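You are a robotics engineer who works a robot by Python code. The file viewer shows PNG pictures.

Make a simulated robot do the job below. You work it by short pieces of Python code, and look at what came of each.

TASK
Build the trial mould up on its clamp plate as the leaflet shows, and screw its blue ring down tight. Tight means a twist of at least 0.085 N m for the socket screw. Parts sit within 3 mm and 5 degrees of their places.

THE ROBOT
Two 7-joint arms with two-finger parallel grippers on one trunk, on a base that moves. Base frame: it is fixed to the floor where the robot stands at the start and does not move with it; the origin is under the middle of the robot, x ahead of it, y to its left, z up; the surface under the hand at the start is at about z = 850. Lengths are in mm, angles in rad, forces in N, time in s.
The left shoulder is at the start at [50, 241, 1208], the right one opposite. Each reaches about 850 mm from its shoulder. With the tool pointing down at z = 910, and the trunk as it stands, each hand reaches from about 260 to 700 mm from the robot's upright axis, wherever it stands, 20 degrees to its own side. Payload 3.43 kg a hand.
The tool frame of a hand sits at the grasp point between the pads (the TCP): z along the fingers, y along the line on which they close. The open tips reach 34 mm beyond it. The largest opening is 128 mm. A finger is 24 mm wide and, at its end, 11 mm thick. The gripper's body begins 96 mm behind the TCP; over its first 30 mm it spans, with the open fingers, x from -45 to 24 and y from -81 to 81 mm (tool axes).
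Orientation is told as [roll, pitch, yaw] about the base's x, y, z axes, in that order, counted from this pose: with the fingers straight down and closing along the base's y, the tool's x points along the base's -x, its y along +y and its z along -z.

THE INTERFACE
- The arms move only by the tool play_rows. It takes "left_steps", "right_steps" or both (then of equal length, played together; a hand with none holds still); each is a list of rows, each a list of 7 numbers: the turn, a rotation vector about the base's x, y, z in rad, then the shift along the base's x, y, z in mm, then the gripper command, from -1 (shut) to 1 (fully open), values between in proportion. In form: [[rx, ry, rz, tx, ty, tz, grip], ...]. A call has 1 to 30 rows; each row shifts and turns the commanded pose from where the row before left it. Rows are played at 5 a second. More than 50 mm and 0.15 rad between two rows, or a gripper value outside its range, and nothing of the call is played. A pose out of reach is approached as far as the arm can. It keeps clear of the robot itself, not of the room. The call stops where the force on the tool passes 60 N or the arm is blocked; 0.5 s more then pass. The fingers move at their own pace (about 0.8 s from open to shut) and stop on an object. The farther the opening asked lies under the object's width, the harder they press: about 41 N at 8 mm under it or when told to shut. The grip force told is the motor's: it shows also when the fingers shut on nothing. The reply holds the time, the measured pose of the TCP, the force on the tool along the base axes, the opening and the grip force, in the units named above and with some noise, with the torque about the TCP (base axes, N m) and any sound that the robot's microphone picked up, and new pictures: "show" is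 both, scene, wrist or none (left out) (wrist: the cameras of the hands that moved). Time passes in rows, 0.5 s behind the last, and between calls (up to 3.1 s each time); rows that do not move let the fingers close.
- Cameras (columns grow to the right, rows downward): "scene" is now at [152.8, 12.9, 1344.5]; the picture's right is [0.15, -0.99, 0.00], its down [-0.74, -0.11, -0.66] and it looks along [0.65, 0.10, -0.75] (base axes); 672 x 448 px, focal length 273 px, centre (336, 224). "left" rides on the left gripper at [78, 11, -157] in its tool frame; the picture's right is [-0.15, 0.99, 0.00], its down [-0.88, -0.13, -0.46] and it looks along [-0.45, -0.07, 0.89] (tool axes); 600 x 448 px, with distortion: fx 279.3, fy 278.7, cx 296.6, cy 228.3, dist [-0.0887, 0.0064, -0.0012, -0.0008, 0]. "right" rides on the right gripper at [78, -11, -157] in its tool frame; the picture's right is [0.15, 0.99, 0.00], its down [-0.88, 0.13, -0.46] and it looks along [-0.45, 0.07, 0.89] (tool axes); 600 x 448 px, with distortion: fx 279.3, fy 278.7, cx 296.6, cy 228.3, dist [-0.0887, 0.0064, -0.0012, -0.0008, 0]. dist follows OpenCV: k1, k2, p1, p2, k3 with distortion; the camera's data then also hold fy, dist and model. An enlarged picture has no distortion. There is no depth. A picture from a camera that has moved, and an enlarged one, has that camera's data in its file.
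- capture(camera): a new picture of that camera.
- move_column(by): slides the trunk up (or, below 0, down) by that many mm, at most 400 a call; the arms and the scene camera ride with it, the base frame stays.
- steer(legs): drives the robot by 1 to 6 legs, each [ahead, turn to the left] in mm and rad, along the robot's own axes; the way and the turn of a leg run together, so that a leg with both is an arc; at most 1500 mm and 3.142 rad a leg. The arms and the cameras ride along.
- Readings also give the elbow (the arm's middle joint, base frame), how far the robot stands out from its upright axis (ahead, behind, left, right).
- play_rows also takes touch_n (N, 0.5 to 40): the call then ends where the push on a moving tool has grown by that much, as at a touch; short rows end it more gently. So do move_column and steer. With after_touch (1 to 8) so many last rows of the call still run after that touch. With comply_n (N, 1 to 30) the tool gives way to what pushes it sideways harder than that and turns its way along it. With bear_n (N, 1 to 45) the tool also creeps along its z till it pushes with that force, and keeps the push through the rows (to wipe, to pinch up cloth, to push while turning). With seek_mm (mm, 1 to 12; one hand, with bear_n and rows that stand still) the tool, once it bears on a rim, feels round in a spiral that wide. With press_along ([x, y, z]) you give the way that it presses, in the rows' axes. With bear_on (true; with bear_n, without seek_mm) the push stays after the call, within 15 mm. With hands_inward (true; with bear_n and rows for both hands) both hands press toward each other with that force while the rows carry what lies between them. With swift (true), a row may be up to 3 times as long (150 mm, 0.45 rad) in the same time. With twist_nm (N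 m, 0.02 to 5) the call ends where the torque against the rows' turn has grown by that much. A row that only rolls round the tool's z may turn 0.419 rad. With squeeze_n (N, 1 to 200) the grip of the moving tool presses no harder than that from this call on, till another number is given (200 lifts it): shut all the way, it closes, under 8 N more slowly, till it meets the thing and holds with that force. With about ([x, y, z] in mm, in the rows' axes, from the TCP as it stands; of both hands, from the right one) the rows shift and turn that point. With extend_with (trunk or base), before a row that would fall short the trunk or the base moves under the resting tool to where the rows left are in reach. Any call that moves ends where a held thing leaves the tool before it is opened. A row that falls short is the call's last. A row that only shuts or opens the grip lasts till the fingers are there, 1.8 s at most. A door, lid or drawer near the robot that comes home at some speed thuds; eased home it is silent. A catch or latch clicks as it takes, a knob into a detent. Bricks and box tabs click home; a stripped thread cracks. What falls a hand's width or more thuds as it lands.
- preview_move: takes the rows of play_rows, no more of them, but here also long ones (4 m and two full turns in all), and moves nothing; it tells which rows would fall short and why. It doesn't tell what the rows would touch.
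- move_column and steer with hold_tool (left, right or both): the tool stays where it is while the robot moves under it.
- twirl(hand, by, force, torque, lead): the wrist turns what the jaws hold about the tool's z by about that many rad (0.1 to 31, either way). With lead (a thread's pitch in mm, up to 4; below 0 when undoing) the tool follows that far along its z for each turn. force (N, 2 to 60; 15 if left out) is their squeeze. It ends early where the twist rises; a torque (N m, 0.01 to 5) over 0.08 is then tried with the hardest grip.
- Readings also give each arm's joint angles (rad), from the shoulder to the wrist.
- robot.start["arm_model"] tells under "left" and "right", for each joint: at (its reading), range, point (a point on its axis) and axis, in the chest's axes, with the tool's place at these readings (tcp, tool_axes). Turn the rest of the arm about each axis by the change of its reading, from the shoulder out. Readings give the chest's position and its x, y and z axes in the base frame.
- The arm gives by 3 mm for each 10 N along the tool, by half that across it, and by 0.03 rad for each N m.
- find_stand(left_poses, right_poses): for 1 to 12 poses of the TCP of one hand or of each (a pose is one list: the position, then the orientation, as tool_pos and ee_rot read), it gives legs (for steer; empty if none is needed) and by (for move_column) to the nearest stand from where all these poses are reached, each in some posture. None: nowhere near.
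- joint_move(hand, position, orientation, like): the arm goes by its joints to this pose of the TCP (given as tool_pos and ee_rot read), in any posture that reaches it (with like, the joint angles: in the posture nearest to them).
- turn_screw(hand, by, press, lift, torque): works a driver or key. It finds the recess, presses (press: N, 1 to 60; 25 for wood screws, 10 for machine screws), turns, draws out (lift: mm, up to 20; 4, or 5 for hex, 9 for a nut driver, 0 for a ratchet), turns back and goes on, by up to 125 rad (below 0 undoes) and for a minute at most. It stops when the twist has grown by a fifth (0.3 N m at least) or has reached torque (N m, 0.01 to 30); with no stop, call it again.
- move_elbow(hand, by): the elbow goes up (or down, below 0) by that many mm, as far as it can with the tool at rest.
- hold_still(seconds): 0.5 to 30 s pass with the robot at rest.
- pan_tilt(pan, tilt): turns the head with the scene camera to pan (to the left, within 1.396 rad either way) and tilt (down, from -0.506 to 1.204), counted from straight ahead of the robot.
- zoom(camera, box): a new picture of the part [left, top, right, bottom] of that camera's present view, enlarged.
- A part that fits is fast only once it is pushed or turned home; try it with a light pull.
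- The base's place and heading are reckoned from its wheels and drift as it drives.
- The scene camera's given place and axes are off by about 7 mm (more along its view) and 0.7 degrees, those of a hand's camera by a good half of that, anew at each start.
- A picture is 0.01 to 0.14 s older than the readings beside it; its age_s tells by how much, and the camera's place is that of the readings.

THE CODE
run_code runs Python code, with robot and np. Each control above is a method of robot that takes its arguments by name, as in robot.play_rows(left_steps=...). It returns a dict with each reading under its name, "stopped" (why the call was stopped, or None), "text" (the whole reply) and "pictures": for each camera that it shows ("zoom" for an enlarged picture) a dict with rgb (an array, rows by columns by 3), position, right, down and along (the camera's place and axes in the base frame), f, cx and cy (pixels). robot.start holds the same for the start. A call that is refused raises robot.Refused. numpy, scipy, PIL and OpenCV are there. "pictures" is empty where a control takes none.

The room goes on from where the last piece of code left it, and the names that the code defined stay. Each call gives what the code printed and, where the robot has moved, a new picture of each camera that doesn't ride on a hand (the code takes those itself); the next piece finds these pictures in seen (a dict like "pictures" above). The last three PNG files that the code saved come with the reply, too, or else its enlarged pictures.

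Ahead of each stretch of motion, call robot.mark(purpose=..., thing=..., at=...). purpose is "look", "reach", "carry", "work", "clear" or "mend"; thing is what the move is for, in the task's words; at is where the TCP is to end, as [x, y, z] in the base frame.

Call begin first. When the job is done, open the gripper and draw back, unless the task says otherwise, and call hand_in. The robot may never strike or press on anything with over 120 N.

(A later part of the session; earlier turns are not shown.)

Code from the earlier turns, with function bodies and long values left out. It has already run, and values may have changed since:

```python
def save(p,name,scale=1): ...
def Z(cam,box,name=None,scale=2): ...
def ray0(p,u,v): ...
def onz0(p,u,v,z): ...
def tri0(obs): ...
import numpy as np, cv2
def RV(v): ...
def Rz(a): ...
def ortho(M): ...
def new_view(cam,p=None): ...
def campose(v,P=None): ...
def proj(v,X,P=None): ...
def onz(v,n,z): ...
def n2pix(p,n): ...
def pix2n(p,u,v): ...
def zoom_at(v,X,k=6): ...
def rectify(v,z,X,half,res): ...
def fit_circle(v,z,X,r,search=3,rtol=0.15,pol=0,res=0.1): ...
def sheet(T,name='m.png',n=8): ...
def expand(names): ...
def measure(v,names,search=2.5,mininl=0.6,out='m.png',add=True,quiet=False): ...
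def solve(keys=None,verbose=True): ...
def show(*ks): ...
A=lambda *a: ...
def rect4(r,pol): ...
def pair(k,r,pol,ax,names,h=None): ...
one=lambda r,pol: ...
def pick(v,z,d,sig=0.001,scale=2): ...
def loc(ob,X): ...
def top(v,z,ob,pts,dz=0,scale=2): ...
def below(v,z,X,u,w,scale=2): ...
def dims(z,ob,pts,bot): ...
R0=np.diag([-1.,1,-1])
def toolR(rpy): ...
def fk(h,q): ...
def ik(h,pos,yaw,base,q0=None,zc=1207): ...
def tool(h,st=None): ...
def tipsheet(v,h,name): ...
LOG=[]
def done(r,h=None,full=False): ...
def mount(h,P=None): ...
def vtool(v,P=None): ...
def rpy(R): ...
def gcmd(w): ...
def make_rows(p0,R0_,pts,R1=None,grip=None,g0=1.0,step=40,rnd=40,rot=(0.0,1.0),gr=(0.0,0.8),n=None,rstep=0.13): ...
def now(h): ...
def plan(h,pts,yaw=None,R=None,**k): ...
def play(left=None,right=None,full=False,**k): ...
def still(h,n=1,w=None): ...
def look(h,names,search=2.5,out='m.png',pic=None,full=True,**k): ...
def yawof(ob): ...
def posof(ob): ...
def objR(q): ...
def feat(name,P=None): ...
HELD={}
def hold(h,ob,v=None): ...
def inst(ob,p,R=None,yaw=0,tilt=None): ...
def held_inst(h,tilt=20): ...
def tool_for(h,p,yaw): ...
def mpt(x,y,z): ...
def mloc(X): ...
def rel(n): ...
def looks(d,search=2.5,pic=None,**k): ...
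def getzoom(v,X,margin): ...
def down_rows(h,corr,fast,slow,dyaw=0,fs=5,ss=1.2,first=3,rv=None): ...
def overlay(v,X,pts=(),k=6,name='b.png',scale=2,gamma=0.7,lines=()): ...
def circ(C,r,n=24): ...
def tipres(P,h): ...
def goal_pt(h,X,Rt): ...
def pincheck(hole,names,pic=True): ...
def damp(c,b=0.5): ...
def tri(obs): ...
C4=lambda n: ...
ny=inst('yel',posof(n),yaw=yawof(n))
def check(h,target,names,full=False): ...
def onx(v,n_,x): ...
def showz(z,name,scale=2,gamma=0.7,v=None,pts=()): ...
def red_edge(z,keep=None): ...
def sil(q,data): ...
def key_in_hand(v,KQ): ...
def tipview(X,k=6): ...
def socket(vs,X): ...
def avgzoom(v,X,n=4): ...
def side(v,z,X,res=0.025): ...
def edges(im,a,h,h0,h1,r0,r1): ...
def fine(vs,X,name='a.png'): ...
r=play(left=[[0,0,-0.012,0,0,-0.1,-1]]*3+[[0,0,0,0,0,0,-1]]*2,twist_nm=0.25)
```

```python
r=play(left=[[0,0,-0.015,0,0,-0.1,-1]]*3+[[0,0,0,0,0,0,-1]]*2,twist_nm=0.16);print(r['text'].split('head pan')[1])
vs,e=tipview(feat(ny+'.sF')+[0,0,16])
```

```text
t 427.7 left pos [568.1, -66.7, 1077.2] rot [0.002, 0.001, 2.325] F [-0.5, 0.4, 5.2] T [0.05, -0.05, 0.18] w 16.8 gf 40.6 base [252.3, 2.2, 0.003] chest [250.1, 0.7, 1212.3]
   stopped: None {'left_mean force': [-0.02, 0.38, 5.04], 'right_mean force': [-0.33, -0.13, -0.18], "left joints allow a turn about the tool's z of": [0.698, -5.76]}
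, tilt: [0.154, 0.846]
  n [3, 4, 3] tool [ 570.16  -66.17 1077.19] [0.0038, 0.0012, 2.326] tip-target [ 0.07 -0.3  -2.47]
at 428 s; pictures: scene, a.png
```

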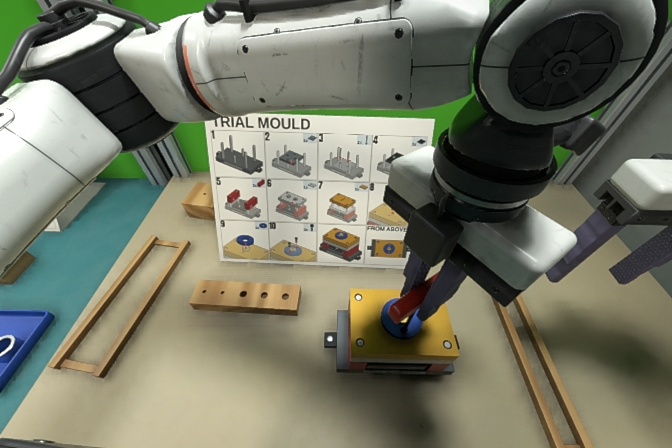

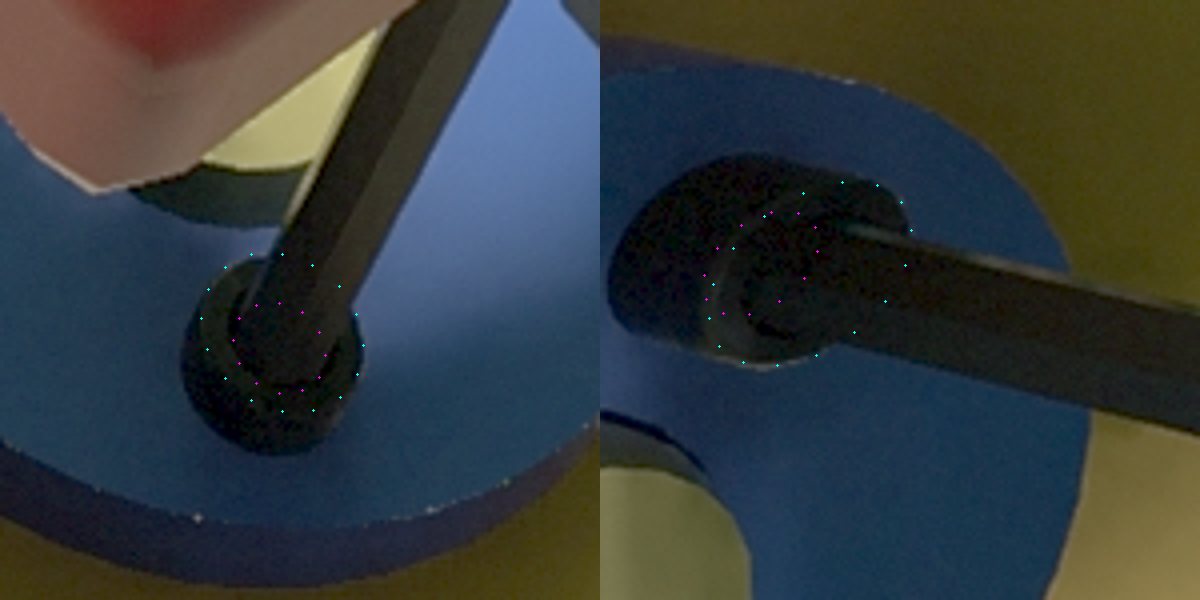

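```python
HELD['left']=('key',A(0.15,0.15,114.6),R0)
p0,Rn=now('left');Rt=toolR([0,0,-1.58]);kb=posof('kb');p=goal_pt('left',kb+[0,0,11],Rt)
robot.mark(purpose='carry',thing='hex key back into its block',at=[float(kb[0]),float(kb[1]),970])
pre=np.array([[0,0,0.025,0,0,0.5,-1],[0,0,0.02,0,0,1.5,-1],[0,0,0,0,0,5,-1],[0,0,0,0,0,9,-1]])
rl=make_rows(p0+[0,0,14.5],Rz(0.04)@Rn,[[p0[0],p0[1],1125],[640,404,1125],[p[0],p[1],1065],p],Rt,g0=-1,rnd=[25,100,30],rot=(0.02,0.75),step=45,rstep=0.148)
rl=np.r_[pre,rl];pv=robot.preview_move(left_steps=rl.tolist())['text'];print(len(rl),pv)
if 'every row is in reach' in pv:
    play(left=rl)
    vK7=new_view('left');zK7=overlay(vK7,kb,[feat('kb.'+k) for k in ('FL','BL','FR','BR')],k=2.6,name='a.png')
    vK8=new_view('scene');measure(vK8,C4(ny)+['h1','h2'],out=None,quiet=True);solve(['v%d'%vK8['id']],verbose=False)
    p,R=vtool(vK7);t=p+R@HELD['left'][1];print(t-kb,rpy(R)*1e3)
    zK8=overlay(vK8,kb,circ(kb,3.45,12)+circ(t,2.7,12),name='b.png')
```

```text
28 every row is in reach
t 433.7 left pos [848.6, 404.2, 1025.4] rot [0.0, -0.001, -1.581] F [0.3, 1.0, 0.3] T [0.01, -0.01, 0.0] w 16.8 gf 41.3 base [252.3, 2.2, 0.003] chest [250.5, 0.1, 1210.7]
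   stopped: None {"left joints allow a turn about the tool's z of": [1.571, -4.363]}
[-0.44 -1.38 11.36] [    2.08    -0.77 -1583.08]
at 434 s; pictures: scene, a.png, b.png
```

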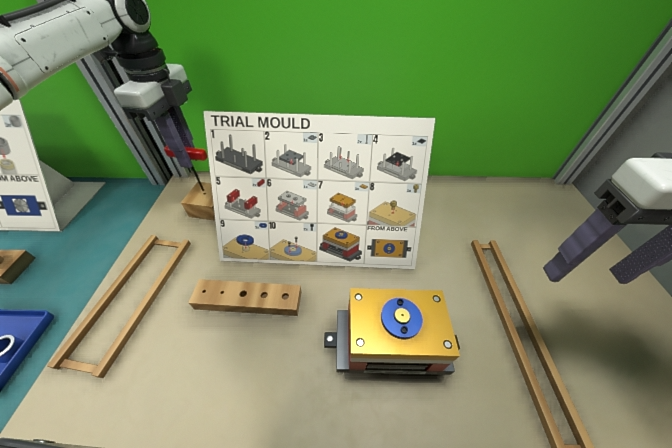

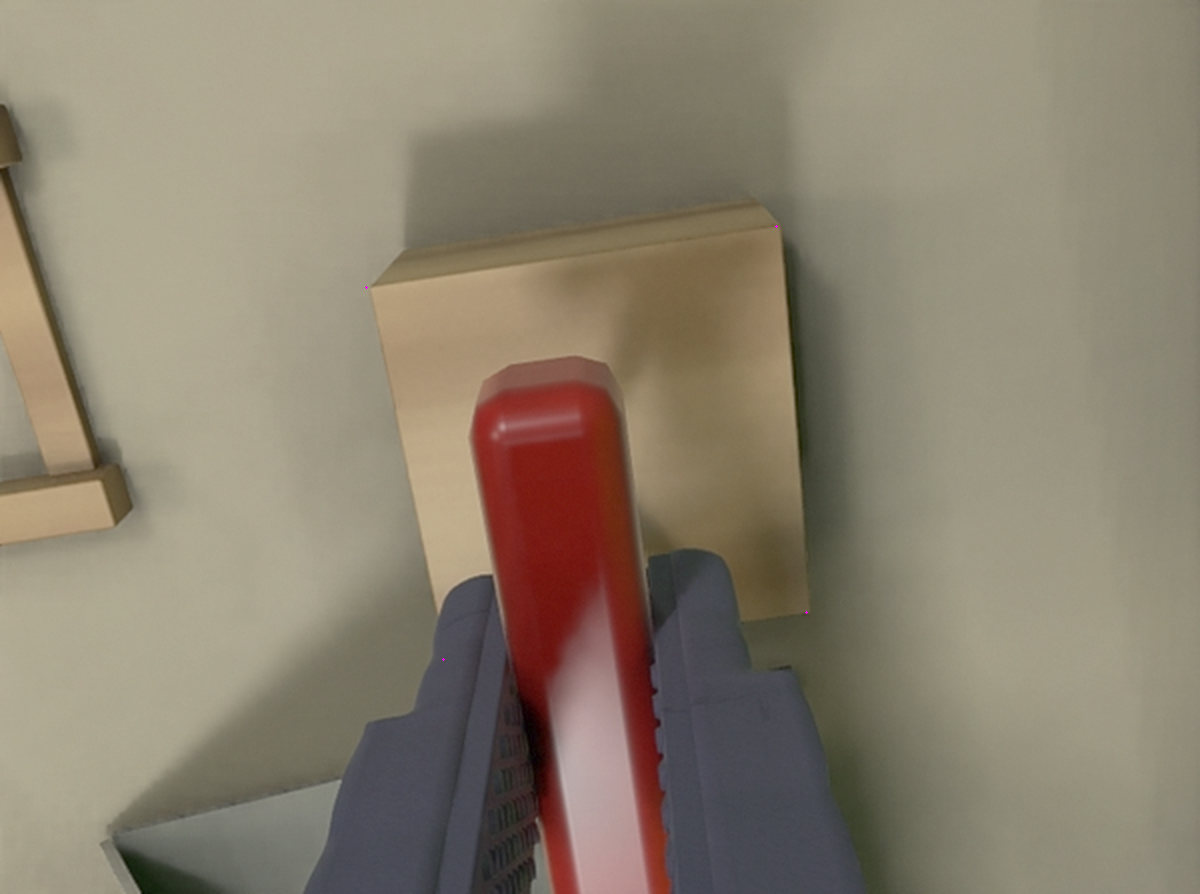

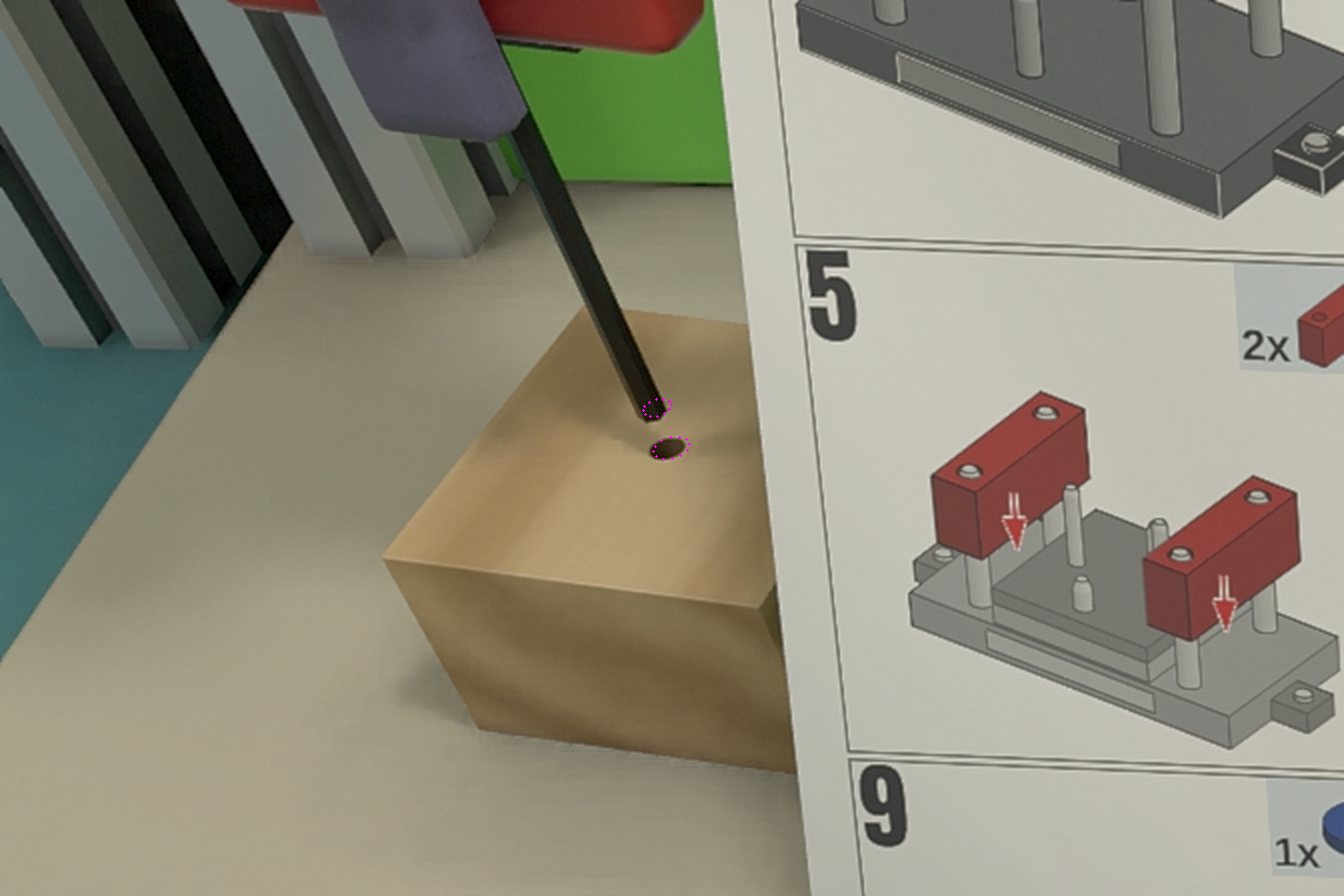

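```python
pick(vK7,zK7,{'kb.FL':(370,287),'kb.BL':(779,225),'kb.BR':(809,613)},0.0007);solve(['v%d'%vK7['id']],verbose=False)
p,R=vtool(vK7);t=p+R@HELD['left'][1];print(t-kb)
rows=np.r_[down_rows('left',damp(kb-t,0.45),16,0,first=2,fs=2),down_rows('left',(0,0),36,9,first=4)]
play(left=rows,touch_n=5)
v=new_view('left');p,R=vtool(v);print(p+R@HELD['left'][1]-kb)
```

```text
[-0.98 -1.42 11.21]
t 438.8 left pos [851.3, 405.9, 971.1] rot [0.0, -0.001, -1.583] F [0.2, 0.4, 0.1] T [0.05, 0.01, 0.0] w 16.8 gf 41.3 base [252.3, 2.2, 0.003] chest [250.7, 0.1, 1212.6]
   stopped: stopped in row 23 (left hand): the force on the tool changed by as much as was asked; the commanded pose now lies on the row's line, as far along as the tool got {"left joints allow a turn about the tool's z of": [1.571, -4.363], 'stopped in row 23 (left hand)': "the force on the tool changed by as much as was asked; the commanded pose now lies on the row's line, as far along as the tool got"}
[ -0.68  -0.63 -44.57]
at 439 s; pictures: scene
```

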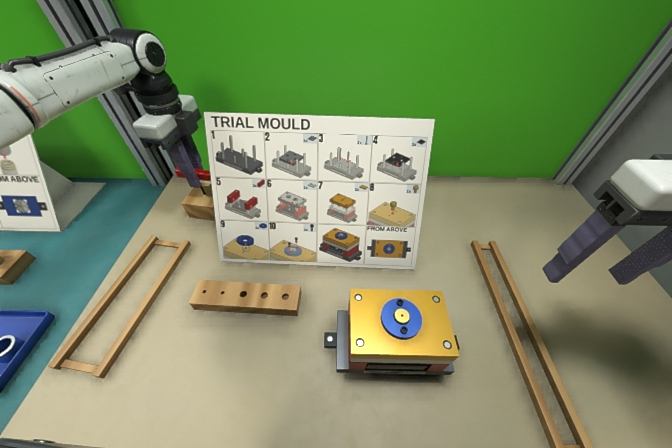

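```python
robot.mark(purpose='clear',thing='hex key',at=[680,405,1085])
play(left=still('left',1,50))
rl=plan('left',[('d',0,0,105),('d',-170,0,115)],rnd=[45],step=35,grip=90,gr=(0.5,0.9))
play(left=rl)
fB=inst('sc2',feat(ny+'.sB')+[0,0,16]);fF=inst('sc1',feat(ny+'.sF')+[0,0,16]);fb=inst('bush',feat(ny+'.C')+[0,0,14]);fy=inst('yel',posof(ny),yaw=yawof(ny))
vs=looks({'scene':[fB,fF,fb,'m.FL','m.FR','m.BL','m.BR','h1','h2']+C4(fy),'right':[fB,fF,fb,'m.FL','m.FR','m.BL','m.BR']+C4(fy)},quiet=True,search=3.5)
for k in (fy,fb,fB,fF): rel(k)
overlay(vs['scene'],mpt(-10,0,-20),k=3.2,name='a.png',gamma=0.8);overlay(vs['right'],mpt(0,-20,-20),k=2.6,name='b.png',gamma=0.8);overlay(vs['scene'],A(854,403,930),k=5,name='c.png',scale=1)
print([ (l['t'],k,l[k]) for l in LOG for k in l if 'sound' in k.lower() or 'hear' in k.lower()])
```

```text
t 439.6 left pos [850.1, 403.9, 969.5] rot [-0.001, -0.001, -1.583] F [-0.3, -0.1, 0.0] T [-0.02, -0.01, -0.03] w 49.8 gf 0.0 base [252.3, 2.2, 0.003] chest [250.8, 0.2, 1212.7]
   stopped: None {'left_mean force': [-0.12, 0.04, 0.03], 'right_mean force': [-0.09, -0.28, 0.15], "left joints allow a turn about the tool's z of": [1.571, -4.363]}
t 442.0 left pos [681.3, 407.1, 1086.3] rot [0.006, 0.005, -1.578] F [0.2, 0.0, 0.0] T [0.0, 0.01, 0.01] w 89.9 gf 0.1 base [252.3, 2.2, 0.003] chest [250.7, -0.9, 1213.1]
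   stopped: None {"left joints allow a turn about the tool's z of": [1.92, -4.014]}
cost 961 nobs 861 bad [((43, 'core.FL'), 5.3)] {}
  tool right [ 661.96 -301.29 1057.33] [-0.0021, -0.0035, 0.1384] minus reading [ 3.16 -0.39 -1.07] [-1.1 -1.5 -0.6]
   yel#5 in mould frame [0.06 0.21 0.89] yaw -4.3 tilt [] +- [0.61]
   bush#4 in mould frame [ 0.36 -0.04 15.03] yaw -145.8 tilt [] +- [100.]
   sc2#4 in mould frame [21.05  0.12 16.74] yaw -145.8 tilt [] +- [100.]
   sc1#2 in mould frame [-20.92   0.25  16.8 ] yaw -145.8 tilt [] +- [100.]
[]
at 442 s; pictures: scene, a.png, b.png, c.png
```

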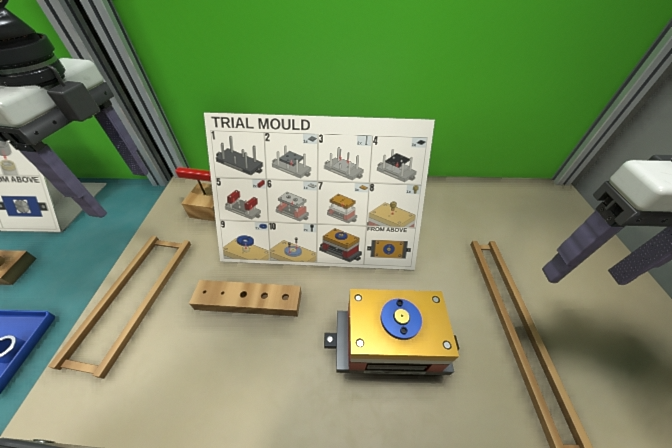

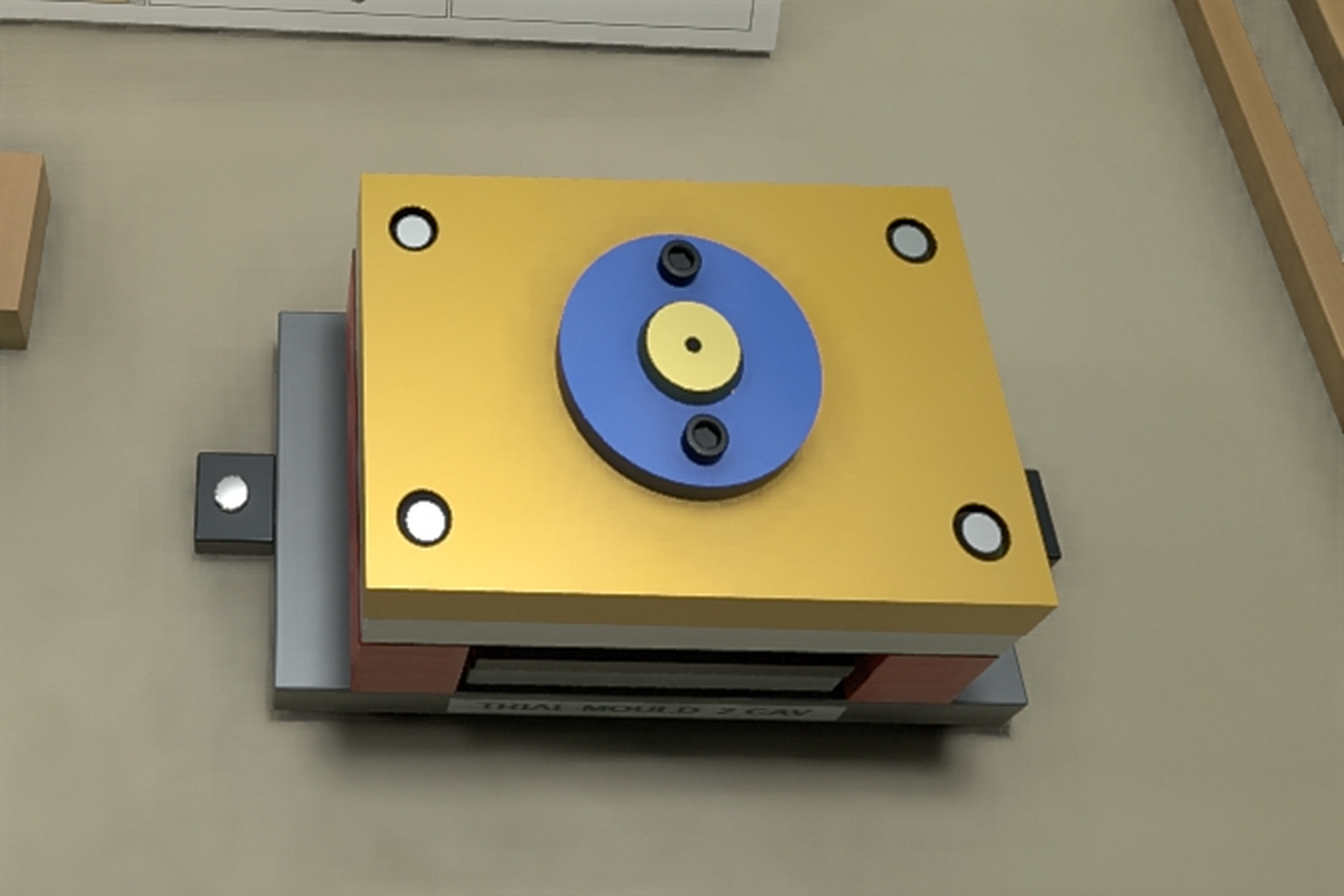

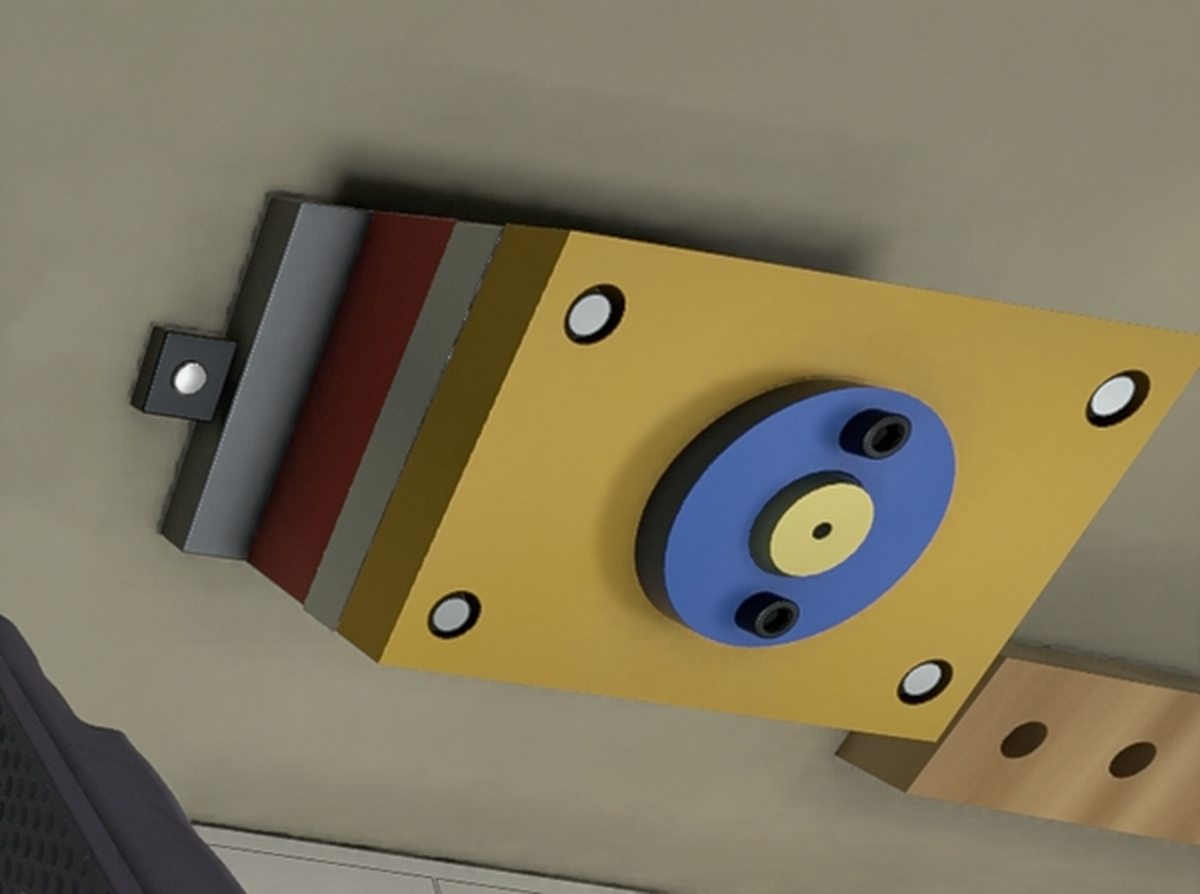

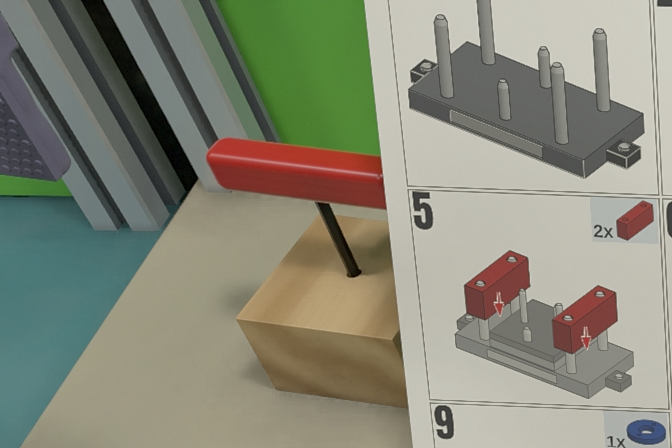

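Request:
hand_in()

```text
Handed in.
```

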